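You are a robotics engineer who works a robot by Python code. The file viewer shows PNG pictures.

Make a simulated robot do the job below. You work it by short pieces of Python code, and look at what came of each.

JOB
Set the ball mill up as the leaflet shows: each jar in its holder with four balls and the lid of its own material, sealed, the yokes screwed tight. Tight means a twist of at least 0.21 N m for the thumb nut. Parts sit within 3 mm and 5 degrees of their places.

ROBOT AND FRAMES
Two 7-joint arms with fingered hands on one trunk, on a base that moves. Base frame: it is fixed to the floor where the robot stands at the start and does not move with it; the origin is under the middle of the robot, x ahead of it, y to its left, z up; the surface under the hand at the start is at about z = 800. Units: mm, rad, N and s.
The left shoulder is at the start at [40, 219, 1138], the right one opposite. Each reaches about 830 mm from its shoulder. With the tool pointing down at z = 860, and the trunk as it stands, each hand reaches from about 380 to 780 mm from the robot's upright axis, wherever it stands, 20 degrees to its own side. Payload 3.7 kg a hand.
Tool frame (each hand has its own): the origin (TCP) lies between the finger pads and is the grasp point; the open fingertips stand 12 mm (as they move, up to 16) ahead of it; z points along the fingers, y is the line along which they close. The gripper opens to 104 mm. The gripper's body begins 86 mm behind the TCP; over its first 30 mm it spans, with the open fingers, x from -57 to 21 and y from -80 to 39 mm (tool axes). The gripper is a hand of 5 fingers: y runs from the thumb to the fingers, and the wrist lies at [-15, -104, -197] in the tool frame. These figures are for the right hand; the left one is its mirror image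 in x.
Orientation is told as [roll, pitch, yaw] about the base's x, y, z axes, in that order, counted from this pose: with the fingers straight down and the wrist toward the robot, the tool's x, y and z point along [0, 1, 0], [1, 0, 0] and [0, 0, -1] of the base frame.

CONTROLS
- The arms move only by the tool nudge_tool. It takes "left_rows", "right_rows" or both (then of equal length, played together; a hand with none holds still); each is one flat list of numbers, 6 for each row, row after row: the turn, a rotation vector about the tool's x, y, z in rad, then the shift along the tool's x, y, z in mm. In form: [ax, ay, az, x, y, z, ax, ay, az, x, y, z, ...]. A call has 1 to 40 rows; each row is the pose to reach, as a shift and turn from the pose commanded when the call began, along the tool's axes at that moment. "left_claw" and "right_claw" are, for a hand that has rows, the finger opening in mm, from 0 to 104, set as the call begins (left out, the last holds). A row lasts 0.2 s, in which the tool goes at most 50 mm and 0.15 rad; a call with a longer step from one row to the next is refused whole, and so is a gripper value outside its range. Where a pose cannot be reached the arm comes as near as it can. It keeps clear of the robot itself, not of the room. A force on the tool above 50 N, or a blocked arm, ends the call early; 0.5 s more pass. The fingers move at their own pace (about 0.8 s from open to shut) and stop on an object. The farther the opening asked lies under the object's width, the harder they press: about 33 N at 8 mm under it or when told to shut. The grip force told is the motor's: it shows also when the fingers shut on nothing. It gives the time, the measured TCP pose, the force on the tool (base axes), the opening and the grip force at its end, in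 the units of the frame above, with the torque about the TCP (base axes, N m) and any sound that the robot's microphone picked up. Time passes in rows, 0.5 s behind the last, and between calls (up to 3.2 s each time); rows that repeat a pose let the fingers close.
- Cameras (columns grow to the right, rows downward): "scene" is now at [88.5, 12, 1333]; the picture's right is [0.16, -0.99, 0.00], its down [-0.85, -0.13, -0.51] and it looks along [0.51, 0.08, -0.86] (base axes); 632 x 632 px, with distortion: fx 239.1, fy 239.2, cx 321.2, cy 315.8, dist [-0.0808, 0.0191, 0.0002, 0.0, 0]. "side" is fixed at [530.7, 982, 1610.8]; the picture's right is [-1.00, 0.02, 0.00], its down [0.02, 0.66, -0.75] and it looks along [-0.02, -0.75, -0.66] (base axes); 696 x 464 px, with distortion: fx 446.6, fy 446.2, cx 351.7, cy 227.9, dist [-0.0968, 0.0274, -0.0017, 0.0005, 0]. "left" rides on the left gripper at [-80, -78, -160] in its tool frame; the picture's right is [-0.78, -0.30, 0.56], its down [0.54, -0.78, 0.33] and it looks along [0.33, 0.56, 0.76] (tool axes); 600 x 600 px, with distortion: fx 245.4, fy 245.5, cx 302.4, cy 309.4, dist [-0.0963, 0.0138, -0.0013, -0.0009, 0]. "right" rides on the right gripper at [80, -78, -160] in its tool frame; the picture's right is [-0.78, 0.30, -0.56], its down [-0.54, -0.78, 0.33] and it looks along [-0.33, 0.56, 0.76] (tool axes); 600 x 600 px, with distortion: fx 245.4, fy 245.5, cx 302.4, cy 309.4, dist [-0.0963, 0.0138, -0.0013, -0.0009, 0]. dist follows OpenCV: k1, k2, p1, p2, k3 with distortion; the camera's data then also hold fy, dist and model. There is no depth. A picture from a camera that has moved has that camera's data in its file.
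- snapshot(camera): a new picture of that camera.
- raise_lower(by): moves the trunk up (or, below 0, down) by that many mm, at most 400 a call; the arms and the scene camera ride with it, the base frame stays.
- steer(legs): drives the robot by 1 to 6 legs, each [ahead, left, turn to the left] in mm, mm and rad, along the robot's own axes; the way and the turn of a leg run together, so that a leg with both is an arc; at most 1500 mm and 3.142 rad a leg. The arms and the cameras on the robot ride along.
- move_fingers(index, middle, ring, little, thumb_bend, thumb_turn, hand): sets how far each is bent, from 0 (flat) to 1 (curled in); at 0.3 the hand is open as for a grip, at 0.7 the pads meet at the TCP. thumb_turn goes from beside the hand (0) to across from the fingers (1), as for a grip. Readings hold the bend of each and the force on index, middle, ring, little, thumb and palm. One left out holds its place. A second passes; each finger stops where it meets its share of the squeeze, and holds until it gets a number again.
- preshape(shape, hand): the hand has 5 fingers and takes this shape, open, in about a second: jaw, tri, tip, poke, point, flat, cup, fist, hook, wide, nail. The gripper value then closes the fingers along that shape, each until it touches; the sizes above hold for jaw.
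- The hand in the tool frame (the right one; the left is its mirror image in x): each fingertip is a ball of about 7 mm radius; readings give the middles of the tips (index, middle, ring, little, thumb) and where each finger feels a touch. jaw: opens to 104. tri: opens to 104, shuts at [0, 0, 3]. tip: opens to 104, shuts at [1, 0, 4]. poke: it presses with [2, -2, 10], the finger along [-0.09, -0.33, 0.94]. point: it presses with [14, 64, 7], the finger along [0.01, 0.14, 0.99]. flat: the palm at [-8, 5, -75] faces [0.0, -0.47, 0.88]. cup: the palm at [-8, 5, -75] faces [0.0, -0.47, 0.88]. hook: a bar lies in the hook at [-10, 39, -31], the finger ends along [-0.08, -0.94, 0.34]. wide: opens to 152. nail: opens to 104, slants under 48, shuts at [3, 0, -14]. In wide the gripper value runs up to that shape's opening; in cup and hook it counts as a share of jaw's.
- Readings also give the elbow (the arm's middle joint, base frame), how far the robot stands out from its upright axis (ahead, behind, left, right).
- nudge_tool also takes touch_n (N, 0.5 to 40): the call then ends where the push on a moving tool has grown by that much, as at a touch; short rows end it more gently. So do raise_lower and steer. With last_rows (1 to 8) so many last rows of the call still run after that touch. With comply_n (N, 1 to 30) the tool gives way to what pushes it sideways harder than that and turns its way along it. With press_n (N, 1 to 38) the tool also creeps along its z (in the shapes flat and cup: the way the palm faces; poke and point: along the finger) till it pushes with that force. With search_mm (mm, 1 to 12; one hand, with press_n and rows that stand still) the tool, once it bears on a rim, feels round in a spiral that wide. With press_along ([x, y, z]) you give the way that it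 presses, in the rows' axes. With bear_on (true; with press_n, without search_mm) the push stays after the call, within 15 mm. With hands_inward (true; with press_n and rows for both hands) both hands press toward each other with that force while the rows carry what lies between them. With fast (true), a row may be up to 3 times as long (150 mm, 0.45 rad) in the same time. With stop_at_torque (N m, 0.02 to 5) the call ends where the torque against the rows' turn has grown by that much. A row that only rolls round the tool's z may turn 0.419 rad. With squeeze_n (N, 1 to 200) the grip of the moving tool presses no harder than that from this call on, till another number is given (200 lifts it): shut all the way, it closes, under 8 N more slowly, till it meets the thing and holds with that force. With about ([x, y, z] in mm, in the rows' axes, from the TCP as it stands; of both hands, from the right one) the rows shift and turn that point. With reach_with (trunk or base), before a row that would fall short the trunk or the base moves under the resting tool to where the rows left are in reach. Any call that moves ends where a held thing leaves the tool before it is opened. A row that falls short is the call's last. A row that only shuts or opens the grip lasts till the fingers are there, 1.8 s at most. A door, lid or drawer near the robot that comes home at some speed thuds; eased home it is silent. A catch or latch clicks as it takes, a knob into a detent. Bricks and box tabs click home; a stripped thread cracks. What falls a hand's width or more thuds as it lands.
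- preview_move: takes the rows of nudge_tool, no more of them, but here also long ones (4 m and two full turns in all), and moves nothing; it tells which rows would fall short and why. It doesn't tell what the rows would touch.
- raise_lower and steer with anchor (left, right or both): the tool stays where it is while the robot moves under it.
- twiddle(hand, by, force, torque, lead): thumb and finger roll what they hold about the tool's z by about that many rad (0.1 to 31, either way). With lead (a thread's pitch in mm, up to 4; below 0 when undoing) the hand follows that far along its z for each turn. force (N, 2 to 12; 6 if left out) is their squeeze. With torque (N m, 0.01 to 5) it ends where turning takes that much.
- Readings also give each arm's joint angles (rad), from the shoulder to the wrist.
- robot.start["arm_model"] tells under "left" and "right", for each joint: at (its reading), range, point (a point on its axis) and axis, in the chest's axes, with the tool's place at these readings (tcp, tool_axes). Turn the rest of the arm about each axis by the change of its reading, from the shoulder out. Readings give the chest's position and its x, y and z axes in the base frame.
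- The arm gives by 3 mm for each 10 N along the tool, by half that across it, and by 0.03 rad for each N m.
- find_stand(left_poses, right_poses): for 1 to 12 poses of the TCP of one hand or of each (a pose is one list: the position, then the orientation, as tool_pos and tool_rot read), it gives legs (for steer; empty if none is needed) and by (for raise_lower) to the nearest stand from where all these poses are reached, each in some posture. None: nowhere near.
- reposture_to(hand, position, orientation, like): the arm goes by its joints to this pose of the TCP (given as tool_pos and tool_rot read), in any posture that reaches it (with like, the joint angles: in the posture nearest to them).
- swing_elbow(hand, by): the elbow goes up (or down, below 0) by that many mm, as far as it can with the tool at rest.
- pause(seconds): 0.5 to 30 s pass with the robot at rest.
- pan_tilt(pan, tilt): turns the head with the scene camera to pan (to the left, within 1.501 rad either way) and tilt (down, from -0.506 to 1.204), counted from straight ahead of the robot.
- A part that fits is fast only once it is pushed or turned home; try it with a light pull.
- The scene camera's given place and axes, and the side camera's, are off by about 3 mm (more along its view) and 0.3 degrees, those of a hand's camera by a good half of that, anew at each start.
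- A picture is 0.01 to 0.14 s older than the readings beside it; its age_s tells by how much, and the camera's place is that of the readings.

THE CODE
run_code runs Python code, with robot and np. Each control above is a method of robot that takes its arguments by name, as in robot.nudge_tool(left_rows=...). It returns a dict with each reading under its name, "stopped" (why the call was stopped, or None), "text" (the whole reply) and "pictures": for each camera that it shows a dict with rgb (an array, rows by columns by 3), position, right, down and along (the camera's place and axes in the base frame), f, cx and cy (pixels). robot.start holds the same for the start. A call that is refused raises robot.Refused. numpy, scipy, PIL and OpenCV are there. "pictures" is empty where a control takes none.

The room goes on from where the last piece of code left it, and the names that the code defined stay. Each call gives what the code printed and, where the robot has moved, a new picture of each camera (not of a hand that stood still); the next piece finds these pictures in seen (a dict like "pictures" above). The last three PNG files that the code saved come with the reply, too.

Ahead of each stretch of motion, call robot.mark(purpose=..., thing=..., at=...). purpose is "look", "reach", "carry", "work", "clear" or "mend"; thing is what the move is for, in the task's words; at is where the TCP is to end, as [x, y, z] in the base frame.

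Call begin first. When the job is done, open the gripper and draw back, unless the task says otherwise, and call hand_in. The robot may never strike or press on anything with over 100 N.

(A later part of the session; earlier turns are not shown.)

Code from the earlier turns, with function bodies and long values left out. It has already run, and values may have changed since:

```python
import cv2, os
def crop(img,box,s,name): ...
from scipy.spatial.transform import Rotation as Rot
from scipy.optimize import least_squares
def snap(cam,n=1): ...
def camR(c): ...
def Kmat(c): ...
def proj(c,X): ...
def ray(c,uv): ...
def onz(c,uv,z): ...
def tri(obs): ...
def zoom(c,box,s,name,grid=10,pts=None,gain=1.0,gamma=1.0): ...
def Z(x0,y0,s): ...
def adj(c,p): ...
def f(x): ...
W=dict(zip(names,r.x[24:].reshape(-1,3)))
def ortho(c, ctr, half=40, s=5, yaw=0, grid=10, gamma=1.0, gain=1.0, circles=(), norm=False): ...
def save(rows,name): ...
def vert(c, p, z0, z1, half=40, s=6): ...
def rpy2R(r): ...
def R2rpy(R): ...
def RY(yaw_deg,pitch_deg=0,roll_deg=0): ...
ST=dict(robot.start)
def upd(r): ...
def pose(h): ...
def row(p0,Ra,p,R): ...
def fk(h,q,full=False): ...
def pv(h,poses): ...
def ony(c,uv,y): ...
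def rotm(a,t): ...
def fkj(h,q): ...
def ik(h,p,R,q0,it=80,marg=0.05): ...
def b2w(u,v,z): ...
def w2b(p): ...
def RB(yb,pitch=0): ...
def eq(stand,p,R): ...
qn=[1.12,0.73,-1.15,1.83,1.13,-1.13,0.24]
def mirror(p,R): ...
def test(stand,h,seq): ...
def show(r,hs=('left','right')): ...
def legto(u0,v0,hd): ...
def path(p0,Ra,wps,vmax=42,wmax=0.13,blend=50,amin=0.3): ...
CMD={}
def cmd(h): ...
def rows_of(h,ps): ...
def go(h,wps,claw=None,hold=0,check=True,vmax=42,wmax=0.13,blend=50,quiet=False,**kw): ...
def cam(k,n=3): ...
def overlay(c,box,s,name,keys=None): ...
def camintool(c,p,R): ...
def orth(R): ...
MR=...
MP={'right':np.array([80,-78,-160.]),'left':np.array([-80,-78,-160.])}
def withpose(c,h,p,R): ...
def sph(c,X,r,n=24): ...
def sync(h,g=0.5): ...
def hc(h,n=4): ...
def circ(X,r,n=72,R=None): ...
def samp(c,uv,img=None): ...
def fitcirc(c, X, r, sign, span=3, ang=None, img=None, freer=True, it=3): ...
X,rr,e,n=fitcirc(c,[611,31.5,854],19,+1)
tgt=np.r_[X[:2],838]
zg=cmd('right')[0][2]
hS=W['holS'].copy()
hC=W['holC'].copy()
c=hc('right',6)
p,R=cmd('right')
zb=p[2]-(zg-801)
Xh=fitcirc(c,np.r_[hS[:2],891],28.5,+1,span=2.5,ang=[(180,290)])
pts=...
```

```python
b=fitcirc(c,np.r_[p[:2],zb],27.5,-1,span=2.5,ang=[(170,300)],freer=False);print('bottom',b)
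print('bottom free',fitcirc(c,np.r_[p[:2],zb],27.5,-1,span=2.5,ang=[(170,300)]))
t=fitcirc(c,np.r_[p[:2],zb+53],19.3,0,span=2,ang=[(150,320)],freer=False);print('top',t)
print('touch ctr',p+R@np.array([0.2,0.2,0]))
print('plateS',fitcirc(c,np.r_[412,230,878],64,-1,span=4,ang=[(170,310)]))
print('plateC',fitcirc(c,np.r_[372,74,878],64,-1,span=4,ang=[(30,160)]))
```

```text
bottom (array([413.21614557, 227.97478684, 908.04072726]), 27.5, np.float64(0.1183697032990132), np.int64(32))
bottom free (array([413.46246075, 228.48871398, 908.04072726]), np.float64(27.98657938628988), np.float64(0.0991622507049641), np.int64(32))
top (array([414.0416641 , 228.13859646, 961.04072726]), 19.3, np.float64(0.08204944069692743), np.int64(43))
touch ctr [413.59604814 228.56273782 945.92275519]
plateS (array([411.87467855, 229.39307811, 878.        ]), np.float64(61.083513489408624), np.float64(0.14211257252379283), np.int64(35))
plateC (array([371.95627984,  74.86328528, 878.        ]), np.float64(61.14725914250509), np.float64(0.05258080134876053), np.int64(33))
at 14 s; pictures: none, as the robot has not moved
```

```python
t=p+np.array([-1.5,1.4,0])
r=go('right',[(np.r_[t[:2],935],RB(122)),(np.r_[t[:2],911],RB(122))],vmax=5,blend=3,touch_n=7)
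```

```text
t 16.4 stopped stopped in row 10 (right hand): the force on the tool changed by as much as was asked; the commanded pose now lies on the row's line, as far along as the tool got
  > right joints allow a turn about the tool's z of: [2.967, -2.793]
  > stopped in row 10 (right hand): the force on the tool changed by as much as was asked; the commanded pose now lies on the row's line, as far along as the tool got
right pos [411.4, 230.4, 918.3] b [337.7 329.  918.3] rpy [-1.000e-01  0.000e+00  1.074e+02] F [-0.8, -1.1, -2.0] T [-0.02, 0.01, 0.02] w 41.2 g 25.0
   ff [13.0, 14.1, 0.0, 0.0, 25.9, 0.1] tips [[9.3, 29.2, 3.4], [-8.6, 30.1, 4.0], [-25.0, -3.4, -65.7], [-37.5, -6.0, -70.9], [-0.7, -34.4, 3.0]] q [1.328, 0.291, -1.389, 1.906, 1.733, -1.203, -0.599] elb [362.1, -138.1, 1067.8]
    right_touch [[7.6, 27.1, 4.1], [-6.4, 26.3, 4.3], None, None, [-0.7, -29.0, 3.1]]
base [112.5, 232.7, -0.265] chest [110.7, 233.8, 1138.8]
at 16 s; pictures: scene, right, side
```

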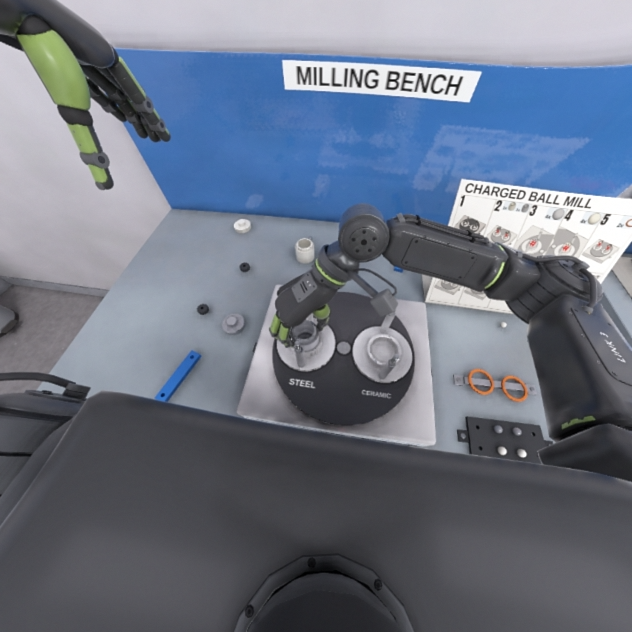

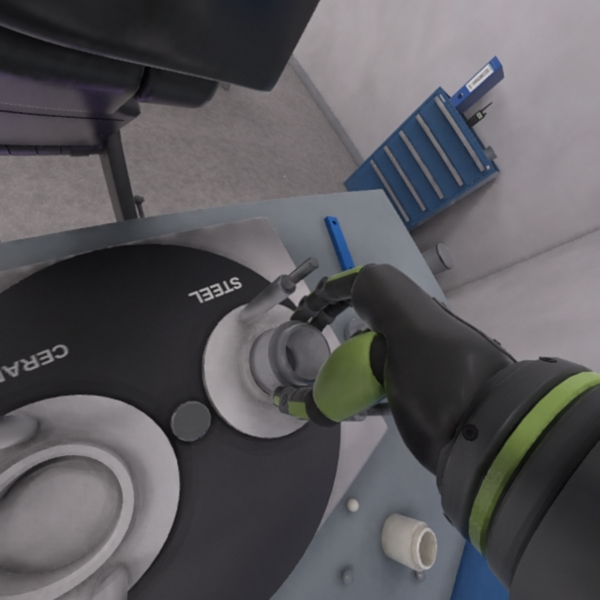

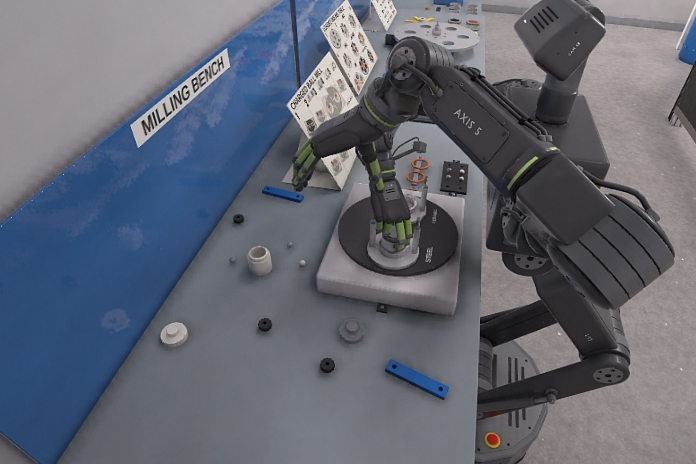

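```python
sync('right')
p,R=cmd('right');print(p)
robot.mark(purpose='clear',thing='steel jar',at=[float(v) for v in b2w(380,-40,1020)])
r=go('right',[(p,R)],claw=72,hold=1,quiet=True)
print(r['right_wrist_force'],r['right_width'],r['right_finger forces'])
r=go('right',[(np.r_[p[:2],1025],RB(122)),(b2w(370,170,1045),RB(90)),(b2w(380,-40,1020),RB(50))],blend=[25,60])
```

```text
[411.11832139 231.36351833 918.0620255 ]
[0.0, 0.5, -1.1] 72.5 [0.0, 0.1, 0.1, 0.0, 0.1, 0.1]
t 22.1 stopped None
  > right joints allow a turn about the tool's z of: [0.698, -3.142]
right pos [357.6, -138.2, 1019.3] b [ 381.2  -40.9 1019.3] rpy [ 0.2 -0.1 34.8] F [0.3, -0.8, -0.1] T [0.01, -0.02, 0.02] w 72.5 g 0.1
   ff [0.0, 0.1, 0.1, 0.0, 0.0, 0.1] tips [[8.1, 43.1, 4.8], [-9.5, 42.3, 4.6], [-24.3, -7.4, -55.1], [-36.7, -8.7, -61.9], [0.0, -43.1, 2.6]] q [1.363, 1.627, -1.061, 2.243, 1.923, -1.168, -0.243] elb [10.0, -295.6, 1146.2]
base [112.6, 232.7, -0.265] chest [107.9, 232.3, 1136.8]
at 22 s; pictures: scene, right, side
```

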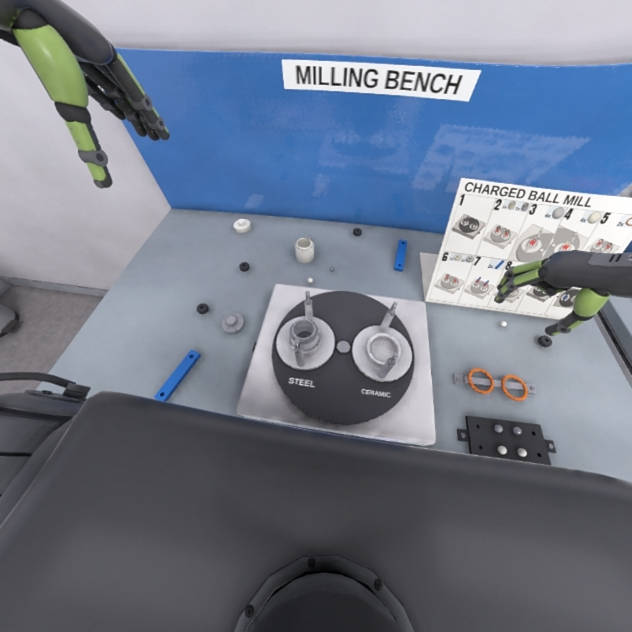

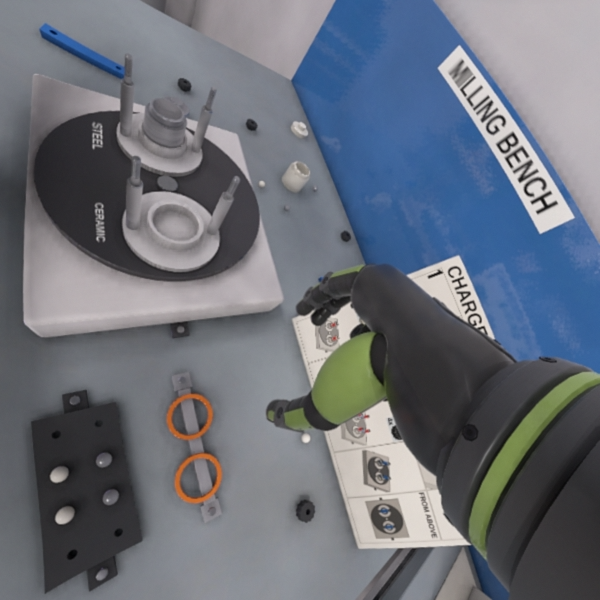

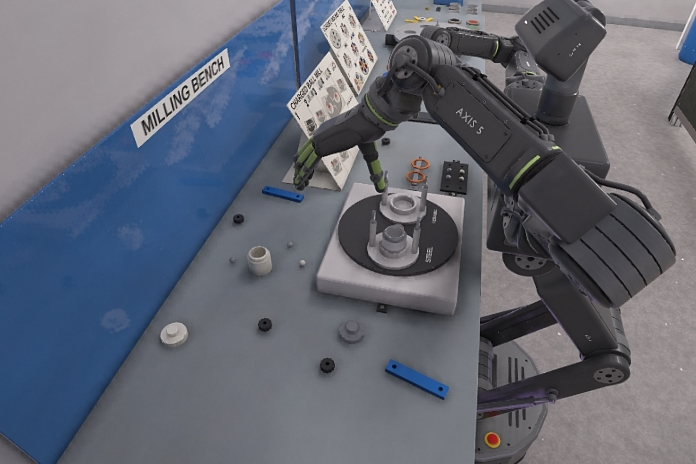

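```python
def chestT():
    A=np.array(ST['chest axes']).T;return np.array(ST['chest position']),orth(A)
def ikw(h,p,R,q0=qn,**k):
    cp,cR=chestT();return ik(h,cR.T@(np.array(p)-cp),cR.T@R,q0,**k)
def jpath(h,q1,n=9):
    cp,cR=chestT();q0=np.array(ST[h+'_joint angles'])
    for s in np.linspace(0,1,n):
        P,RR,pts,J=fkj(h,q0+(q1-q0)*s)
        print(round(s,2),w2b(cp+cR@P).round(),np.degrees(R2rpy(cR@RR)).round(),'elb',w2b(cp+cR@pts[3]).round(),'wr',w2b(cp+cR@pts[5]).round())
pj=np.r_[W['jarC'][:2],925]
q1,e1,e2,_=ikw('left',pj,RB(-40));print(q1.round(2),e1,e2)
jpath('left',q1)
c=hc('right');print(fitcirc(c,[412,229.7,931],19.3,0,span=3))
zoom(c,(100,40,260,260),5,'a.png',20)
```

```text
[ 1.26  0.6  -1.09  1.35  1.28 -1.15 -0.05] 0.005938058129367096 4.303660683122461e-05
0.0 [ 401.  536. 1205.] [ -0.   0. -15.] elb [  84.  733. 1316.] wr [ 297.  551. 1403.]
0.12 [ 425.  602. 1197.] [ -8.  -3. -11.] elb [  74.  763. 1260.] wr [ 307.  637. 1384.]
0.25 [ 451.  650. 1163.] [-15.  -5.  -9.] elb [  81.  782. 1200.] wr [ 326.  704. 1340.]
0.38 [ 483.  670. 1111.] [-20.  -4. -10.] elb [ 105.  787. 1143.] wr [ 359.  742. 1282.]
0.5 [ 523.  657. 1053.] [-23.  -4. -14.] elb [ 144.  779. 1096.] wr [ 406.  746. 1222.]
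0.62 [ 565.  613. 1001.] [-22.  -3. -22.] elb [ 193.  759. 1062.] wr [ 462.  714. 1172.]
0.75 [603. 546. 961.] [-19.  -3. -31.] elb [ 247.  726. 1045.] wr [ 516.  653. 1138.]
0.88 [633. 470. 936.] [-11.  -2. -43.] elb [ 300.  684. 1046.] wr [ 559.  569. 1123.]
1.0 [656. 395. 925.] [  0.  -0. -55.] elb [ 346.  633. 1064.] wr [ 585.  474. 1122.]
(array([411.20919151, 232.40048785, 931.        ]), np.float64(19.50077195569754), np.float64(0.3619188657587422), np.int64(73))
at 22 s; pictures: a.png
```

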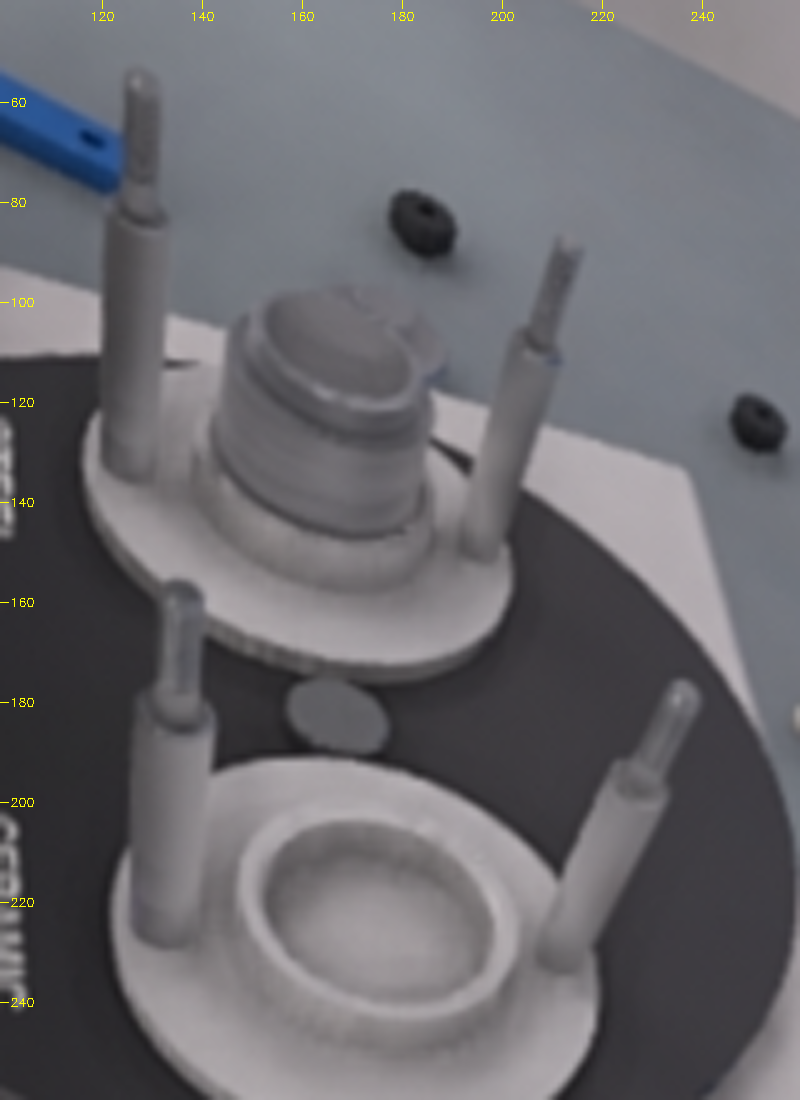

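```python
def repost(h,p,R,like=None,quiet=False):
    a=dict(hand=h,position=[float(v) for v in p],orientation=[float(v) for v in R2rpy(R)])
    if like is not None: a['like']=[float(v) for v in like]
    r=upd(robot.reposture_to(**a));CMD[h]=(np.array(p,float),R)
    if r['stopped']: CMD.pop(h)
    if not quiet: show(r,(h,))
    return r
robot.mark(purpose='reach',thing='ceramic jar',at=[735,211,839])
upd(robot.preshape(shape='tri',hand='left'))
r=repost('left',pj,RB(-40),q1)
sync('left',0.7)
c=hc('left');print(cmd('left')[0])
XJ=fitcirc(c,np.r_[W['jarC'][:2],854],19.3,+1,span=3.5);print(XJ)
save([ortho(c,XJ[0],40,6,circles=(19.3,))],'a.png')
```

```text
t 27.0 stopped None
left pos [736.5, 211.1, 924.9] b [656.8 394.5 924.9] rpy [ -0.3  -0.1 -54.9] F [-0.3, 0.7, -0.3] T [0.02, 0.01, -0.02] w 101.9 g 0.0
   ff [0.1, 0.0, 0.0, 0.0, 0.0, 0.0] tips [[-7.5, 57.7, 2.7], [9.3, 58.5, 4.1], [25.0, -6.7, -55.3], [36.1, -7.6, -62.2], [0.2, -60.4, 2.0]] q [1.232, 0.592, -1.045, 1.361, 1.251, -1.176, -0.045] elb [500.6, 521.0, 1057.5]
base [112.6, 232.7, -0.265] chest [110.5, 231.4, 1137.4]
sync [ 0.9 -0.7  0.2] [-0.16  0.25  0.1 ]
[736.33483964 211.32869805 925.1284452 ]
(array([735.71855702, 211.41846053, 854.        ]), np.float64(19.31020478363574), np.float64(0.09772952247073441), np.int64(76))
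at 27 s; pictures: scene, left, side, a.png
```

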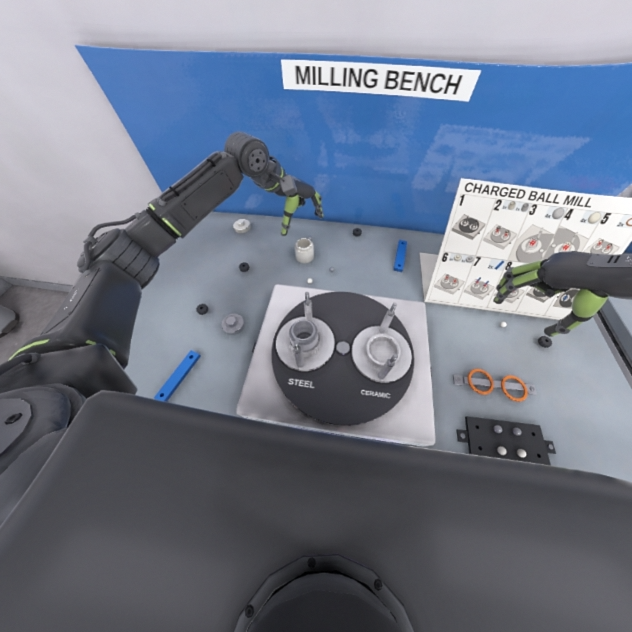

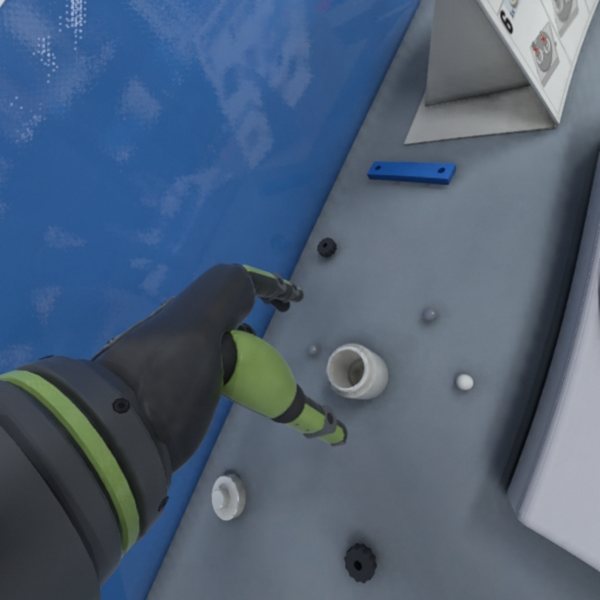

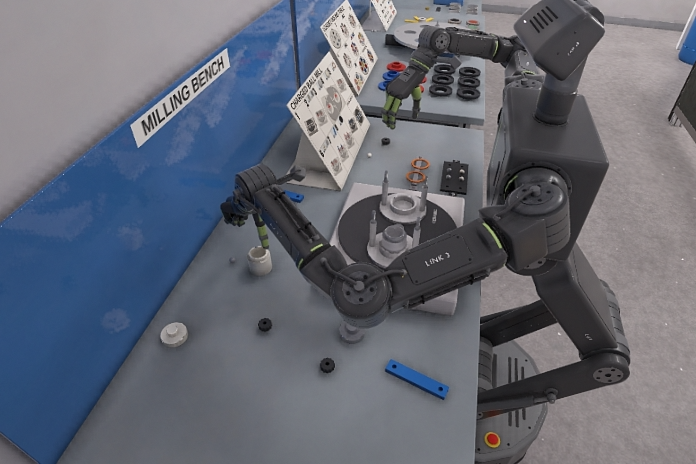

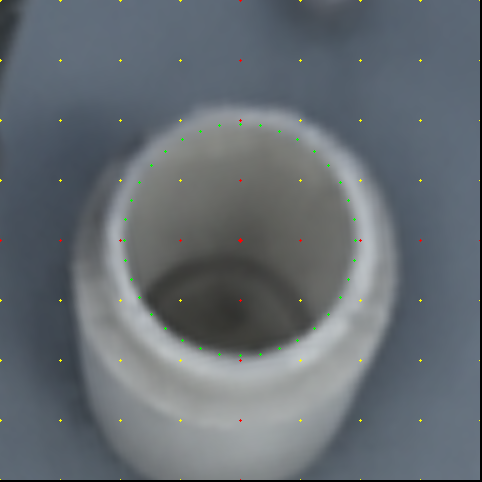

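```python
tgt=np.r_[XJ[0][:2],839]
r=go('left',[(tgt,RB(-40))],claw=80,vmax=25,quiet=True)
r=go('left',[(tgt,RB(-40))],claw=30,hold=2,squeeze_n=22)
sync('left',0.6);p=cmd('left')[0];zg=p[2];print(p)
assert r['left_gripper_force']>15 and r['left_width']>38
hS=np.array([412.0,229.7,891]);hC=np.array([372.0,74.5,891])
robot.mark(purpose='carry',thing='ceramic jar',at=[372,74.5,917])
r=go('left',[(np.r_[p[:2],960],RB(-50)),(b2w(490,270,1045),RB(-90)),(np.r_[hC[:2],1050],RB(-122)),(np.r_[hC[:2],945],RB(-122))],blend=[60,60,28],vmax=38)
sync('left',0.7)
c=hc('left',6);p,R=cmd('left');print(p)
zb=p[2]-(zg-801)
pts=np.vstack([proj(c,circ(hC,28.5)),proj(c,circ(hC,61)-[0,0,13]),proj(c,circ(np.r_[p[:2],zb],27.7,36)),proj(c,circ(np.r_[p[:2],zb+53],19.3,36))])
save([zoom(c,(255,280,425,440),6,None,20,pts=pts),ortho(c,hC,70,4)],'a.png')
```

```text
t 30.4 stopped None
  > left joints allow a turn about the tool's z of: [1.047, -2.443]
left pos [735.5, 211.5, 837.4] b [655.7 394.7 837.4] rpy [ -0.1  -0.2 -54.9] F [-0.2, 0.3, -0.4] T [0.01, -0.01, -0.02] w 44.9 g 22.1
   ff [10.9, 10.2, 0.0, 0.1, 20.6, 0.1] tips [[-7.4, 31.1, 3.5], [9.4, 29.9, 3.7], [24.4, -8.1, -62.5], [36.3, -8.8, -68.5], [-0.3, -32.5, 2.8]] q [1.089, 0.578, -1.091, 1.307, 1.189, -1.0, -0.094] elb [487.6, 521.6, 1023.0]
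    left_mean force [-0.18, 0.0, 0.11]
    left_touch [[-8.3, 27.1, 3.2], [8.7, 27.0, 3.6], None, None, [-0.7, -28.1, 2.6]]
base [112.6, 232.7, -0.265] chest [110.8, 231.8, 1140.4]
sync [-0.1 -0.2 -1. ] [-0.13 -0.1   0.04]
[735.6362206  211.31554329 838.41056712]
t 34.7 stopped None
  > left joints allow a turn about the tool's z of: [2.618, -3.142]
left pos [371.4, 73.8, 943.9] b [339.6 167.4 943.9] rpy [-1.000e-01  2.000e-01 -1.371e+02] F [-0.5, 1.0, -1.6] T [-0.05, 0.0, 0.01] w 44.6 g 22.3
   ff [10.7, 10.6, 0.0, 0.1, 20.7, 0.1] tips [[-7.4, 31.1, 3.5], [9.4, 29.9, 3.7], [24.6, -4.4, -65.5], [37.5, -4.7, -71.6], [1.0, -31.5, 2.6]] q [1.194, 0.218, -1.168, 1.895, 1.637, -1.422, -0.539] elb [501.4, 407.7, 1033.1]
    left_touch [[-7.8, 26.9, 3.5], [9.1, 26.7, 4.0], None, None, [-0.5, -28.5, 2.7]]
base [112.6, 232.7, -0.265] chest [109.1, 230.9, 1140.7]
sync [-0.4  0.2 -0.4] [ 0.22 -0.16 -0.09]
[371.7505256   74.64513381 944.7430081 ]
at 35 s; pictures: scene, left, side, a.png
```

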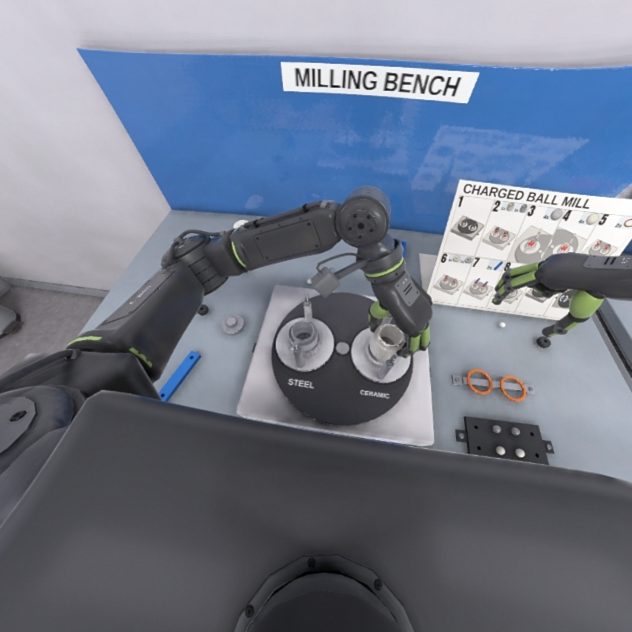

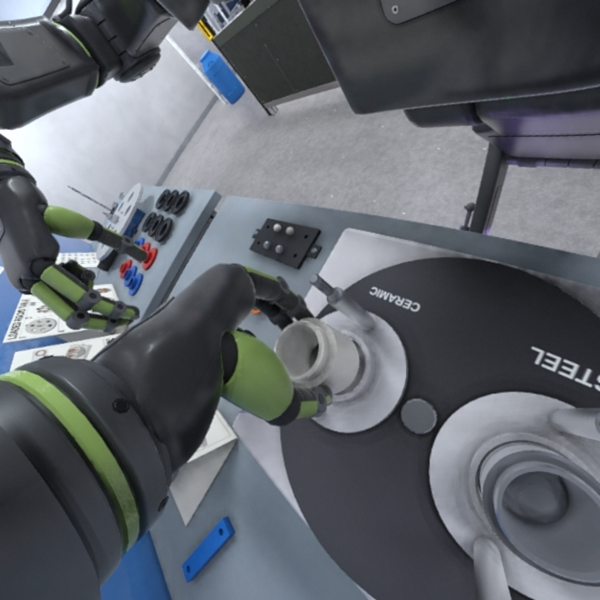

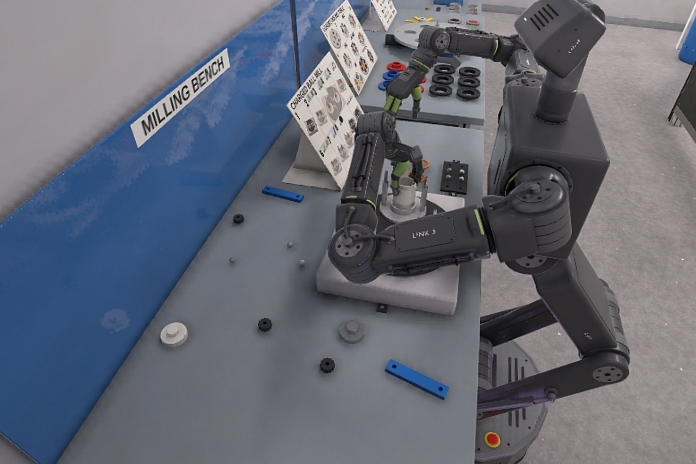

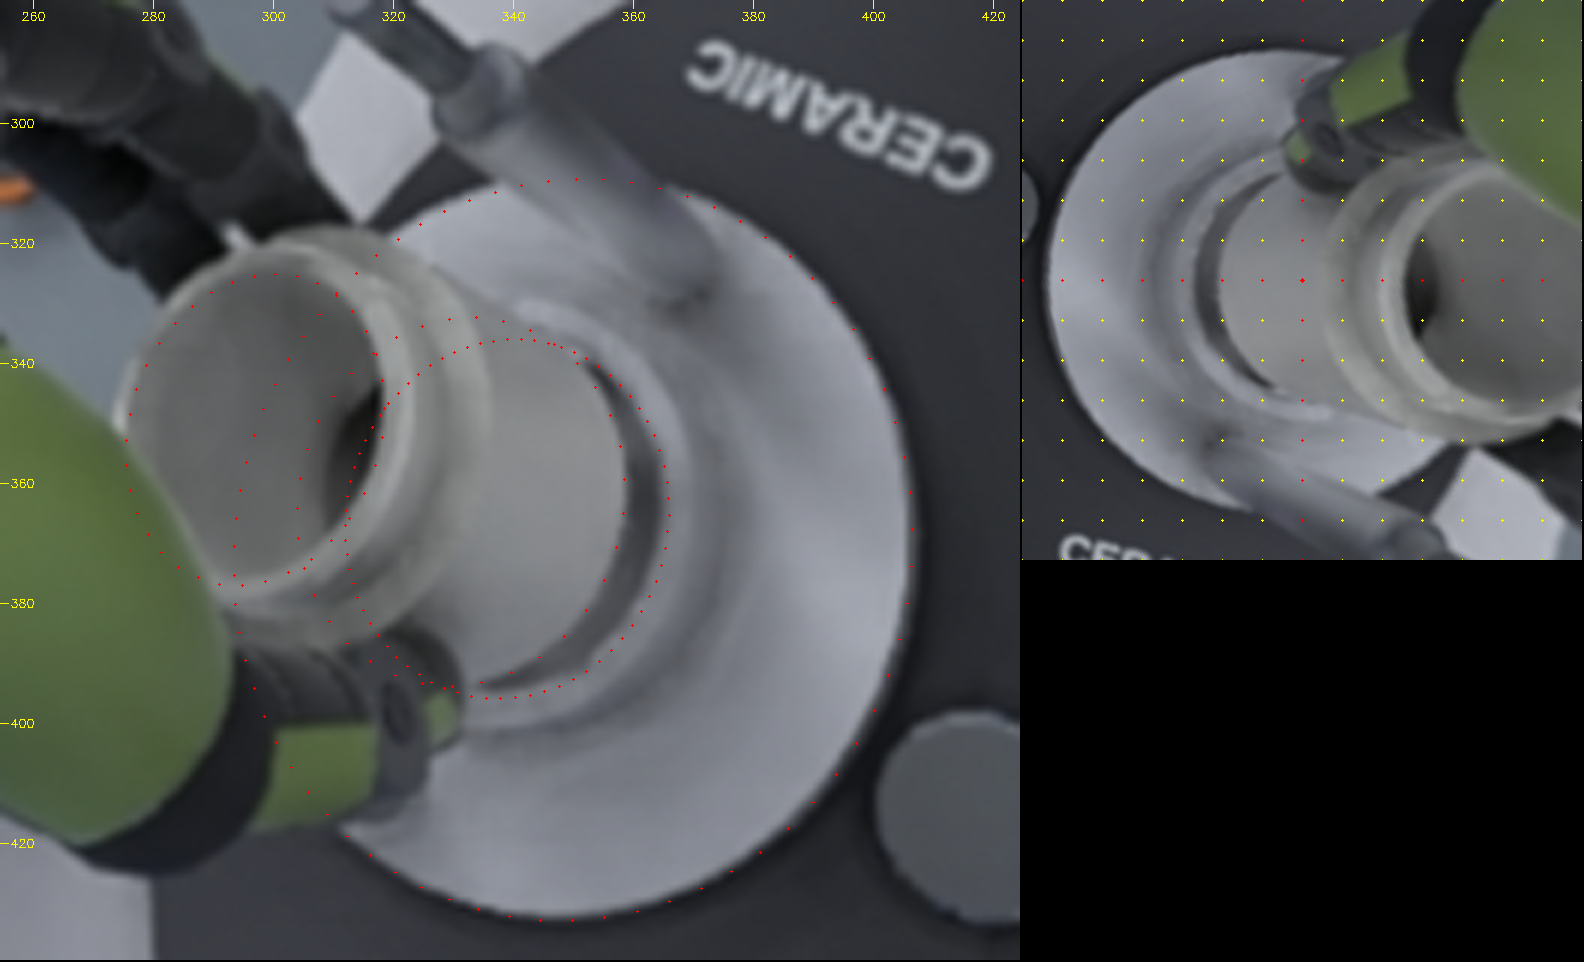

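```python
a=fitcirc(c,hC,28.5,+1,span=2.5,ang=[(30,130)],freer=False);print('holC',a)
a2=fitcirc(c,hC-[0,0,13],61.1,-1,span=3,ang=[(0,140)],freer=False);print('plate',a2)
b=fitcirc(c,np.r_[p[:2],zb],27.8,-1,span=2.5,ang=[(20,150)],freer=False);print('bottom',b)
t=fitcirc(c,np.r_[p[:2],zb+53],19.3,1,span=2,ang=[(20,250)],freer=False);print('top',t)
d=(a[0][:2]+a2[0][:2])/2-(b[0][:2]*2+t[0][:2])/3;print(d)
assert np.linalg.norm(d)<3
t=p[:2]+d
r=go('left',[(np.r_[t,935],RB(-122)),(np.r_[t,911],RB(-122))],vmax=5,blend=3,touch_n=6)
```

```text
holC (array([371.30728572,  73.12684315, 891.        ]), 28.5, np.float64(0.08549113982412493), np.int64(25))
plate (array([371.46271977,  73.81169328, 878.        ]), 61.1, np.float64(0.09615521344838385), np.int64(36))
bottom (array([371.40730773,  74.59700597, 907.33244098]), 27.8, np.float64(0.08753408769334925), np.int64(31))
top (array([370.99665308,  74.11863353, 960.33244098]), 19.3, np.float64(0.09791294843913612), np.int64(58))
[ 0.1145799  -0.96828028]
t 37.0 stopped stopped in row 9 (left hand): the force on the tool changed by as much as was asked; the commanded pose now lies on the row's line, as far along as the tool got
  > left joints allow a turn about the tool's z of: [2.793, -3.142]
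  > stopped in row 9 (left hand): the force on the tool changed by as much as was asked; the commanded pose now lies on the row's line, as far along as the tool got
left pos [371.4, 73.3, 915.5] b [339.8 166.9 915.5] rpy [-1.000e-01  2.000e-01 -1.371e+02] F [1.8, -0.8, -0.5] T [-0.04, 0.03, 0.02] w 43.9 g 22.4
   ff [11.4, 10.6, 0.0, 0.1, 20.8, 0.1] tips [[-9.8, 31.4, 3.3], [8.1, 30.0, 4.1], [24.6, -4.4, -65.5], [37.5, -4.7, -71.6], [-0.4, -33.1, 3.1]] q [1.143, 0.227, -1.206, 1.883, 1.588, -1.391, -0.578] elb [497.4, 409.3, 1018.9]
    left_touch [[-8.0, 27.2, 3.9], [8.3, 26.3, 4.1], None, None, [-1.2, -28.1, 2.3]]
base [112.6, 232.7, -0.265] chest [109.1, 230.8, 1140.6]
at 37 s; pictures: scene, left, side
```

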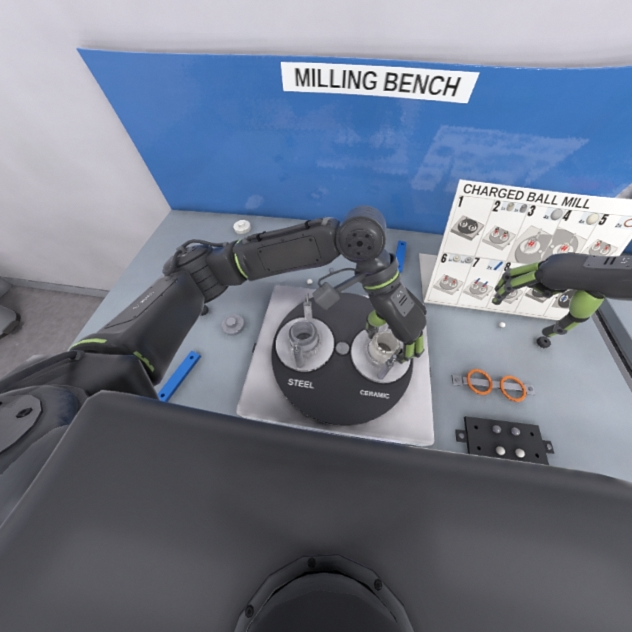

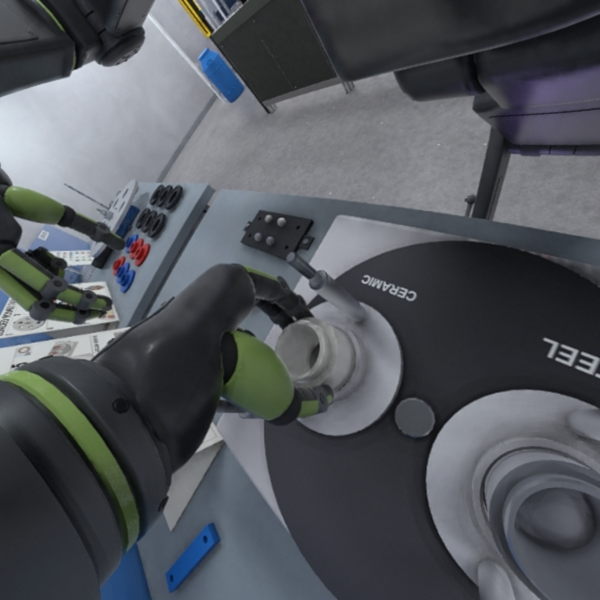

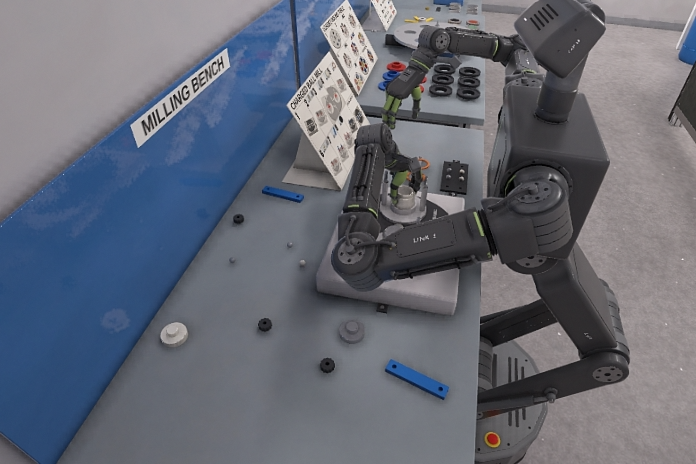

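```python
def fitball(c,X,r=7.7,search=5):
    X=np.array(X,float);d=X-c['position'];D=np.linalg.norm(d);d/=D
    a=np.cross(d,[0.3,0.2,1]);a/=np.linalg.norm(a);b=np.cross(d,a)
    t=np.linspace(0,2*np.pi,48,endpoint=False)[:,None];e=np.cos(t)*a+np.sin(t)*b
    img=cv2.GaussianBlur(c['rgbf'].astype(np.float32),(0,0),0.5)
    def score(x):
        C=X+x[0]*a+x[1]*b;rr=x[2] if len(x)>2 else r
        vi=samp(c,proj(c,C+(rr-0.8)*e),img);vo=samp(c,proj(c,C+(rr+0.8)*e),img)
        return np.sqrt(np.linalg.norm(vi-vo,axis=1)+1).mean()
    g=np.arange(-search,search+.01,0.5)
    best=max(((score((i,j)),i,j) for i in g for j in g))
    g=np.arange(-0.5,.51,0.125)
    best=max(((score((best[1]+i,best[2]+j,r+k)),best[1]+i,best[2]+j,r+k) for i in g for j in g for k in (-.6,-.3,0,.3,.6)))
    C=X+best[1]*a+best[2]*b
    Xz=onz(c,proj(c,C)[0],X[2])
    uv=proj(c,Xz)[0]
    return Xz,best[3],zoom(c,(uv[0]-25,uv[1]-25,uv[0]+25,uv[1]+25),8,None,20,pts=sph(c,Xz,best[3]))
sync('left');p,R=cmd('left')
robot.mark(purpose='clear',thing='ceramic jar',at=[float(p[0]),float(p[1]),1025])
r=go('left',[(p,R)],claw=72,hold=1,quiet=True)
print(r['left_wrist_force'],r['left_width'],r['left_finger forces'])
r=go('left',[(np.r_[p[:2],1010],RB(-122))],quiet=True)
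robot.mark(purpose='reach',thing='steel ball',at=[float(W['s2'][0]),float(W['s2'][1]),812])
r=go('left',[(b2w(400,200,1040),RB(-100)),(b2w(560,285,990),RB(-55)),(np.r_[W['s2'][:2],850],RB(-45))],claw=36,blend=60)
sync('left',0.6);c=hc('left')
XB,rb,im=fitball(c,np.r_[W['s2'][:2],808.5]);print(cmd('left')[0],XB,rb)
X2,rb2,im2=fitball(c,np.r_[W['c1'][:2],808.5]);print(X2,rb2)
save([im,im2],'a.png')
```

```text
[-0.1, -0.6, 0.0] 74.2 [0.1, 0.0, 0.1, 0.0, 0.0, 0.1]
t 43.3 stopped None
  > left joints allow a turn about the tool's z of: [1.396, -2.618]
left pos [665.8, 137.2, 848.4] b [607.6 304.8 848.4] rpy [  0.    0.  -60.3] F [-1.4, 0.1, 0.8] T [0.0, -0.01, -0.01] w 35.4 g 0.1
   ff [0.0, 0.0, 0.0, 0.0, 0.0, 0.0] tips [[-7.5, 25.1, 4.1], [9.1, 25.0, 4.3], [24.9, -6.9, -55.7], [36.4, -8.0, -62.4], [-0.2, -26.1, 3.2]] q [1.079, 0.49, -1.131, 1.497, 1.059, -1.068, 0.103] elb [489.4, 495.3, 1014.3]
base [112.6, 232.7, -0.265] chest [109.6, 230.0, 1141.9]
sync [-1.4  0.1 -1.5] [-0.08 -0.04 -0.25]
[666.83840698 137.18887334 849.07306237] [668.4402686  140.23274132 808.5       ] 7.4
[632.18836931 203.43777957 808.5       ] 7.1000000000000005
at 43 s; pictures: scene, left, side, a.png
```

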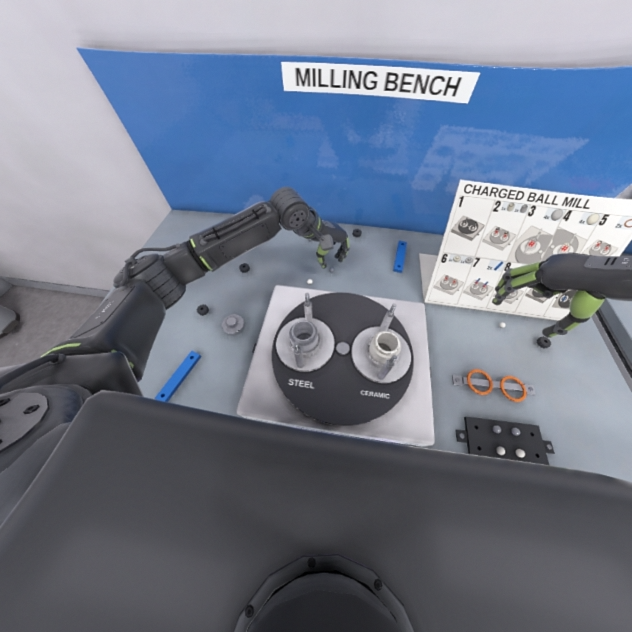

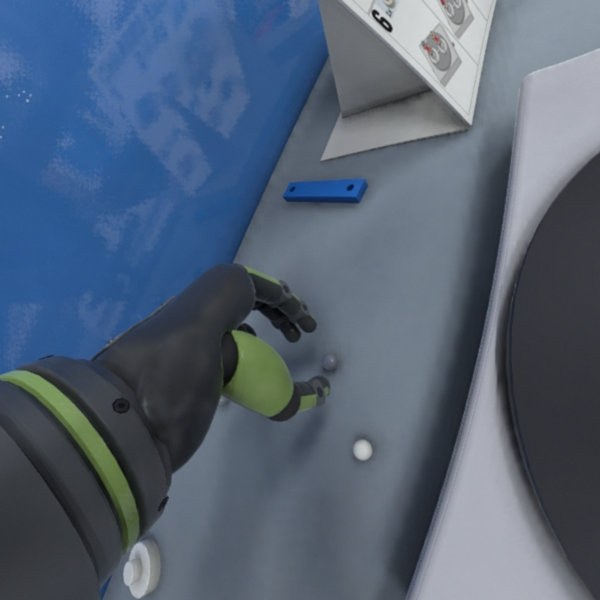

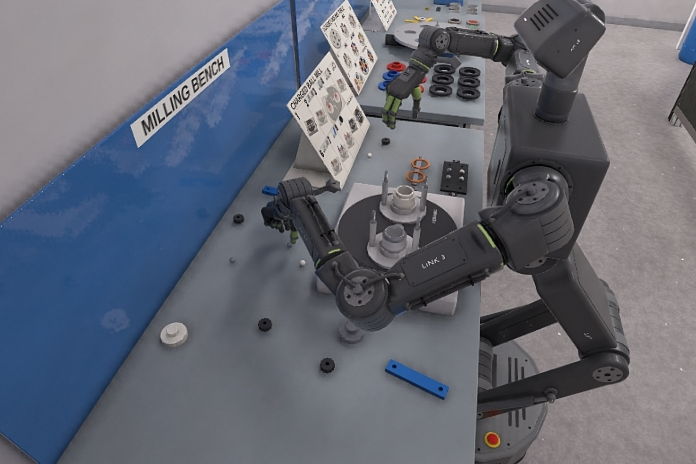

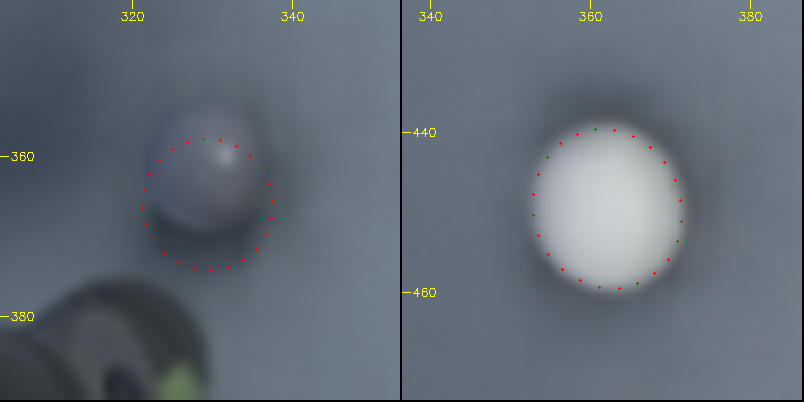

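```python
def fitball(c,X,steel=False,r=7.4,search=4):
    X=np.array(X,float);d=X-c['position'];d/=np.linalg.norm(d)
    a=np.cross(d,[0.3,0.2,1]);a/=np.linalg.norm(a);b=np.cross(d,a)
    t=np.linspace(0,2*np.pi,48,endpoint=False)[:,None];e=np.cos(t)*a+np.sin(t)*b
    f=c['rgbf'].astype(np.float32)
    img=((f[...,0]+f[...,2]-2*f[...,1])/(f.sum(2)+10)*100) if steel else f.mean(2)
    img=cv2.GaussianBlur(img,(0,0),0.7)
    def score(x):
        C=X+x[0]*a+x[1]*b
        return np.mean([(samp(c,proj(c,C+(r-k)*e),img)-samp(c,proj(c,C+(r+k)*e),img)).mean() for k in (0.8,1.6)])
    g=np.arange(-search,search+.01,0.5)
    best=max(((score((i,j)),i,j) for i in g for j in g))
    g=np.arange(-0.5,.51,0.125)
    best=max(((score((best[1]+i,best[2]+j)),best[1]+i,best[2]+j) for i in g for j in g))
    Xz=onz(c,proj(c,X+best[1]*a+best[2]*b)[0],X[2]);uv=proj(c,Xz)[0]
    return Xz,best[0],zoom(c,(uv[0]-25,uv[1]-25,uv[0]+25,uv[1]+25),8,None,20,pts=sph(c,Xz,r))
XB,sc_,im=fitball(c,np.r_[W['s2'][:2],808.5],True);print(XB,sc_,onz(c,(329.3,361.8),808.5))
save([im],'a.png')
assert np.linalg.norm(XB[:2]-[667.7,136.3])<2
R=RB(-45);t=XB-R@np.array([0.5,0,0])
r=go('left',[(np.r_[t[:2],820],R)],vmax=20,quiet=True)
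r=go('left',[(np.r_[t[:2],806],R)],vmax=2.5,touch_n=2)
```

```text
[669.2908419  135.96067506 808.5       ] 1.2428343 [669.05093103 136.35742466 808.5       ]
t 46.2 stopped stopped in row 6 (left hand): the force on the tool changed by as much as was asked; the commanded pose now lies on the row's line, as far along as the tool got
  > left joints allow a turn about the tool's z of: [1.222, -2.443]
  > stopped in row 6 (left hand): the force on the tool changed by as much as was asked; the commanded pose now lies on the row's line, as far along as the tool got
left pos [667.7, 136.6, 813.2] b [609.6 304.8 813.2] rpy [  0.   -0.1 -59.6] F [-0.1, 0.2, 0.7] T [0.0, -0.04, 0.02] w 37.3 g 0.0
   ff [0.1, 0.4, 0.0, 0.1, 0.2, 0.0] tips [[-9.0, 24.9, 2.8], [9.1, 25.0, 4.3], [24.9, -6.9, -55.7], [36.4, -8.0, -62.4], [-0.2, -26.1, 3.2]] q [1.031, 0.475, -1.162, 1.44, 1.03, -0.99, 0.087] elb [483.8, 488.0, 998.6]
    left_touch [None, [12.9, 22.5, 11.7], None, None, None]
base [112.6, 232.7, -0.265] chest [111.1, 230.4, 1143.0]
at 46 s; pictures: scene, left, side, a.png
```

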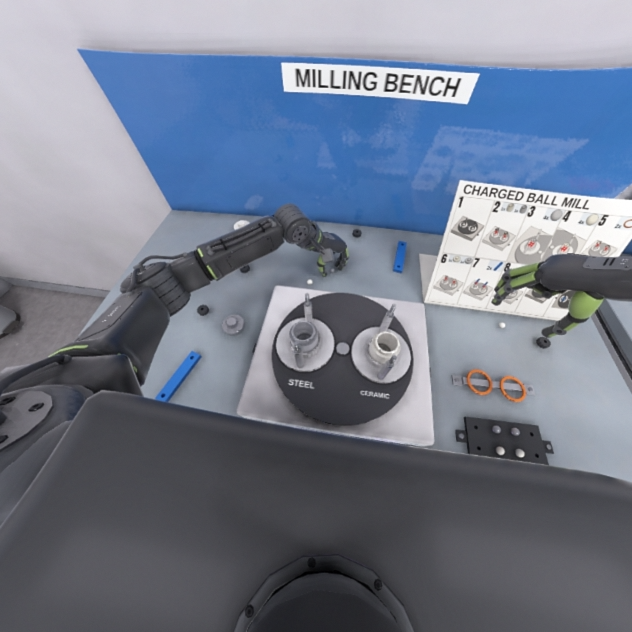

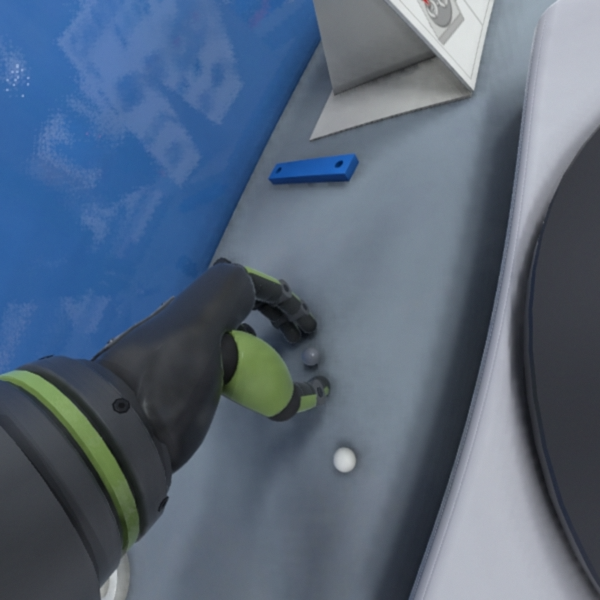

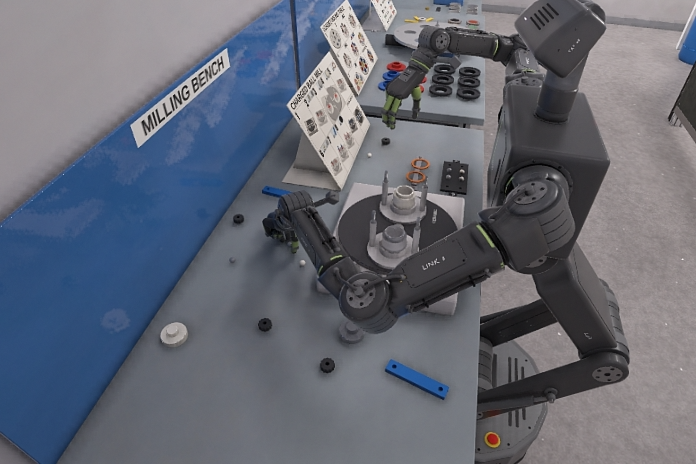

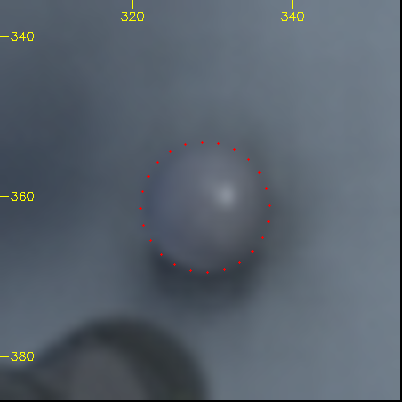

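```python
sync('left');p,R=cmd('left');print(p)
r=go('left',[(p+[0,0,0.3],R)],claw=0,hold=3,squeeze_n=7)
c=hc('left');zoom(c,(270,310,350,410),8,'a.png',20,gamma=0.8)
```

```text
[668.61877069 136.64861237 813.33992834]
t 48.5 stopped None
  > left joints allow a turn about the tool's z of: [1.222, -2.443]
left pos [669.0, 138.2, 812.5] b [610.4 306.6 812.5] rpy [  0.    0.  -59.6] F [-0.2, 0.2, -0.7] T [-0.01, -0.02, -0.01] w 7.4 g 4.7
   ff [3.2, 1.5, 0.1, 0.0, 3.8, 0.0] tips [[-9.0, 7.3, 3.7], [8.5, 0.7, 3.9], [25.4, -6.9, -60.8], [36.0, -7.7, -66.6], [0.5, -17.1, 1.4]] q [1.033, 0.475, -1.162, 1.44, 1.03, -0.991, 0.087] elb [483.8, 488.0, 998.6]
    left_mean force [-0.15, -0.18, 0.05]
    left_touch [[-7.4, 2.3, 4.6], [3.4, -1.1, 3.7], None, None, [-1.4, -11.5, 3.2]]
base [112.6, 232.7, -0.265] chest [111.1, 230.4, 1143.0]
at 49 s; pictures: scene, left, side, a.png
```

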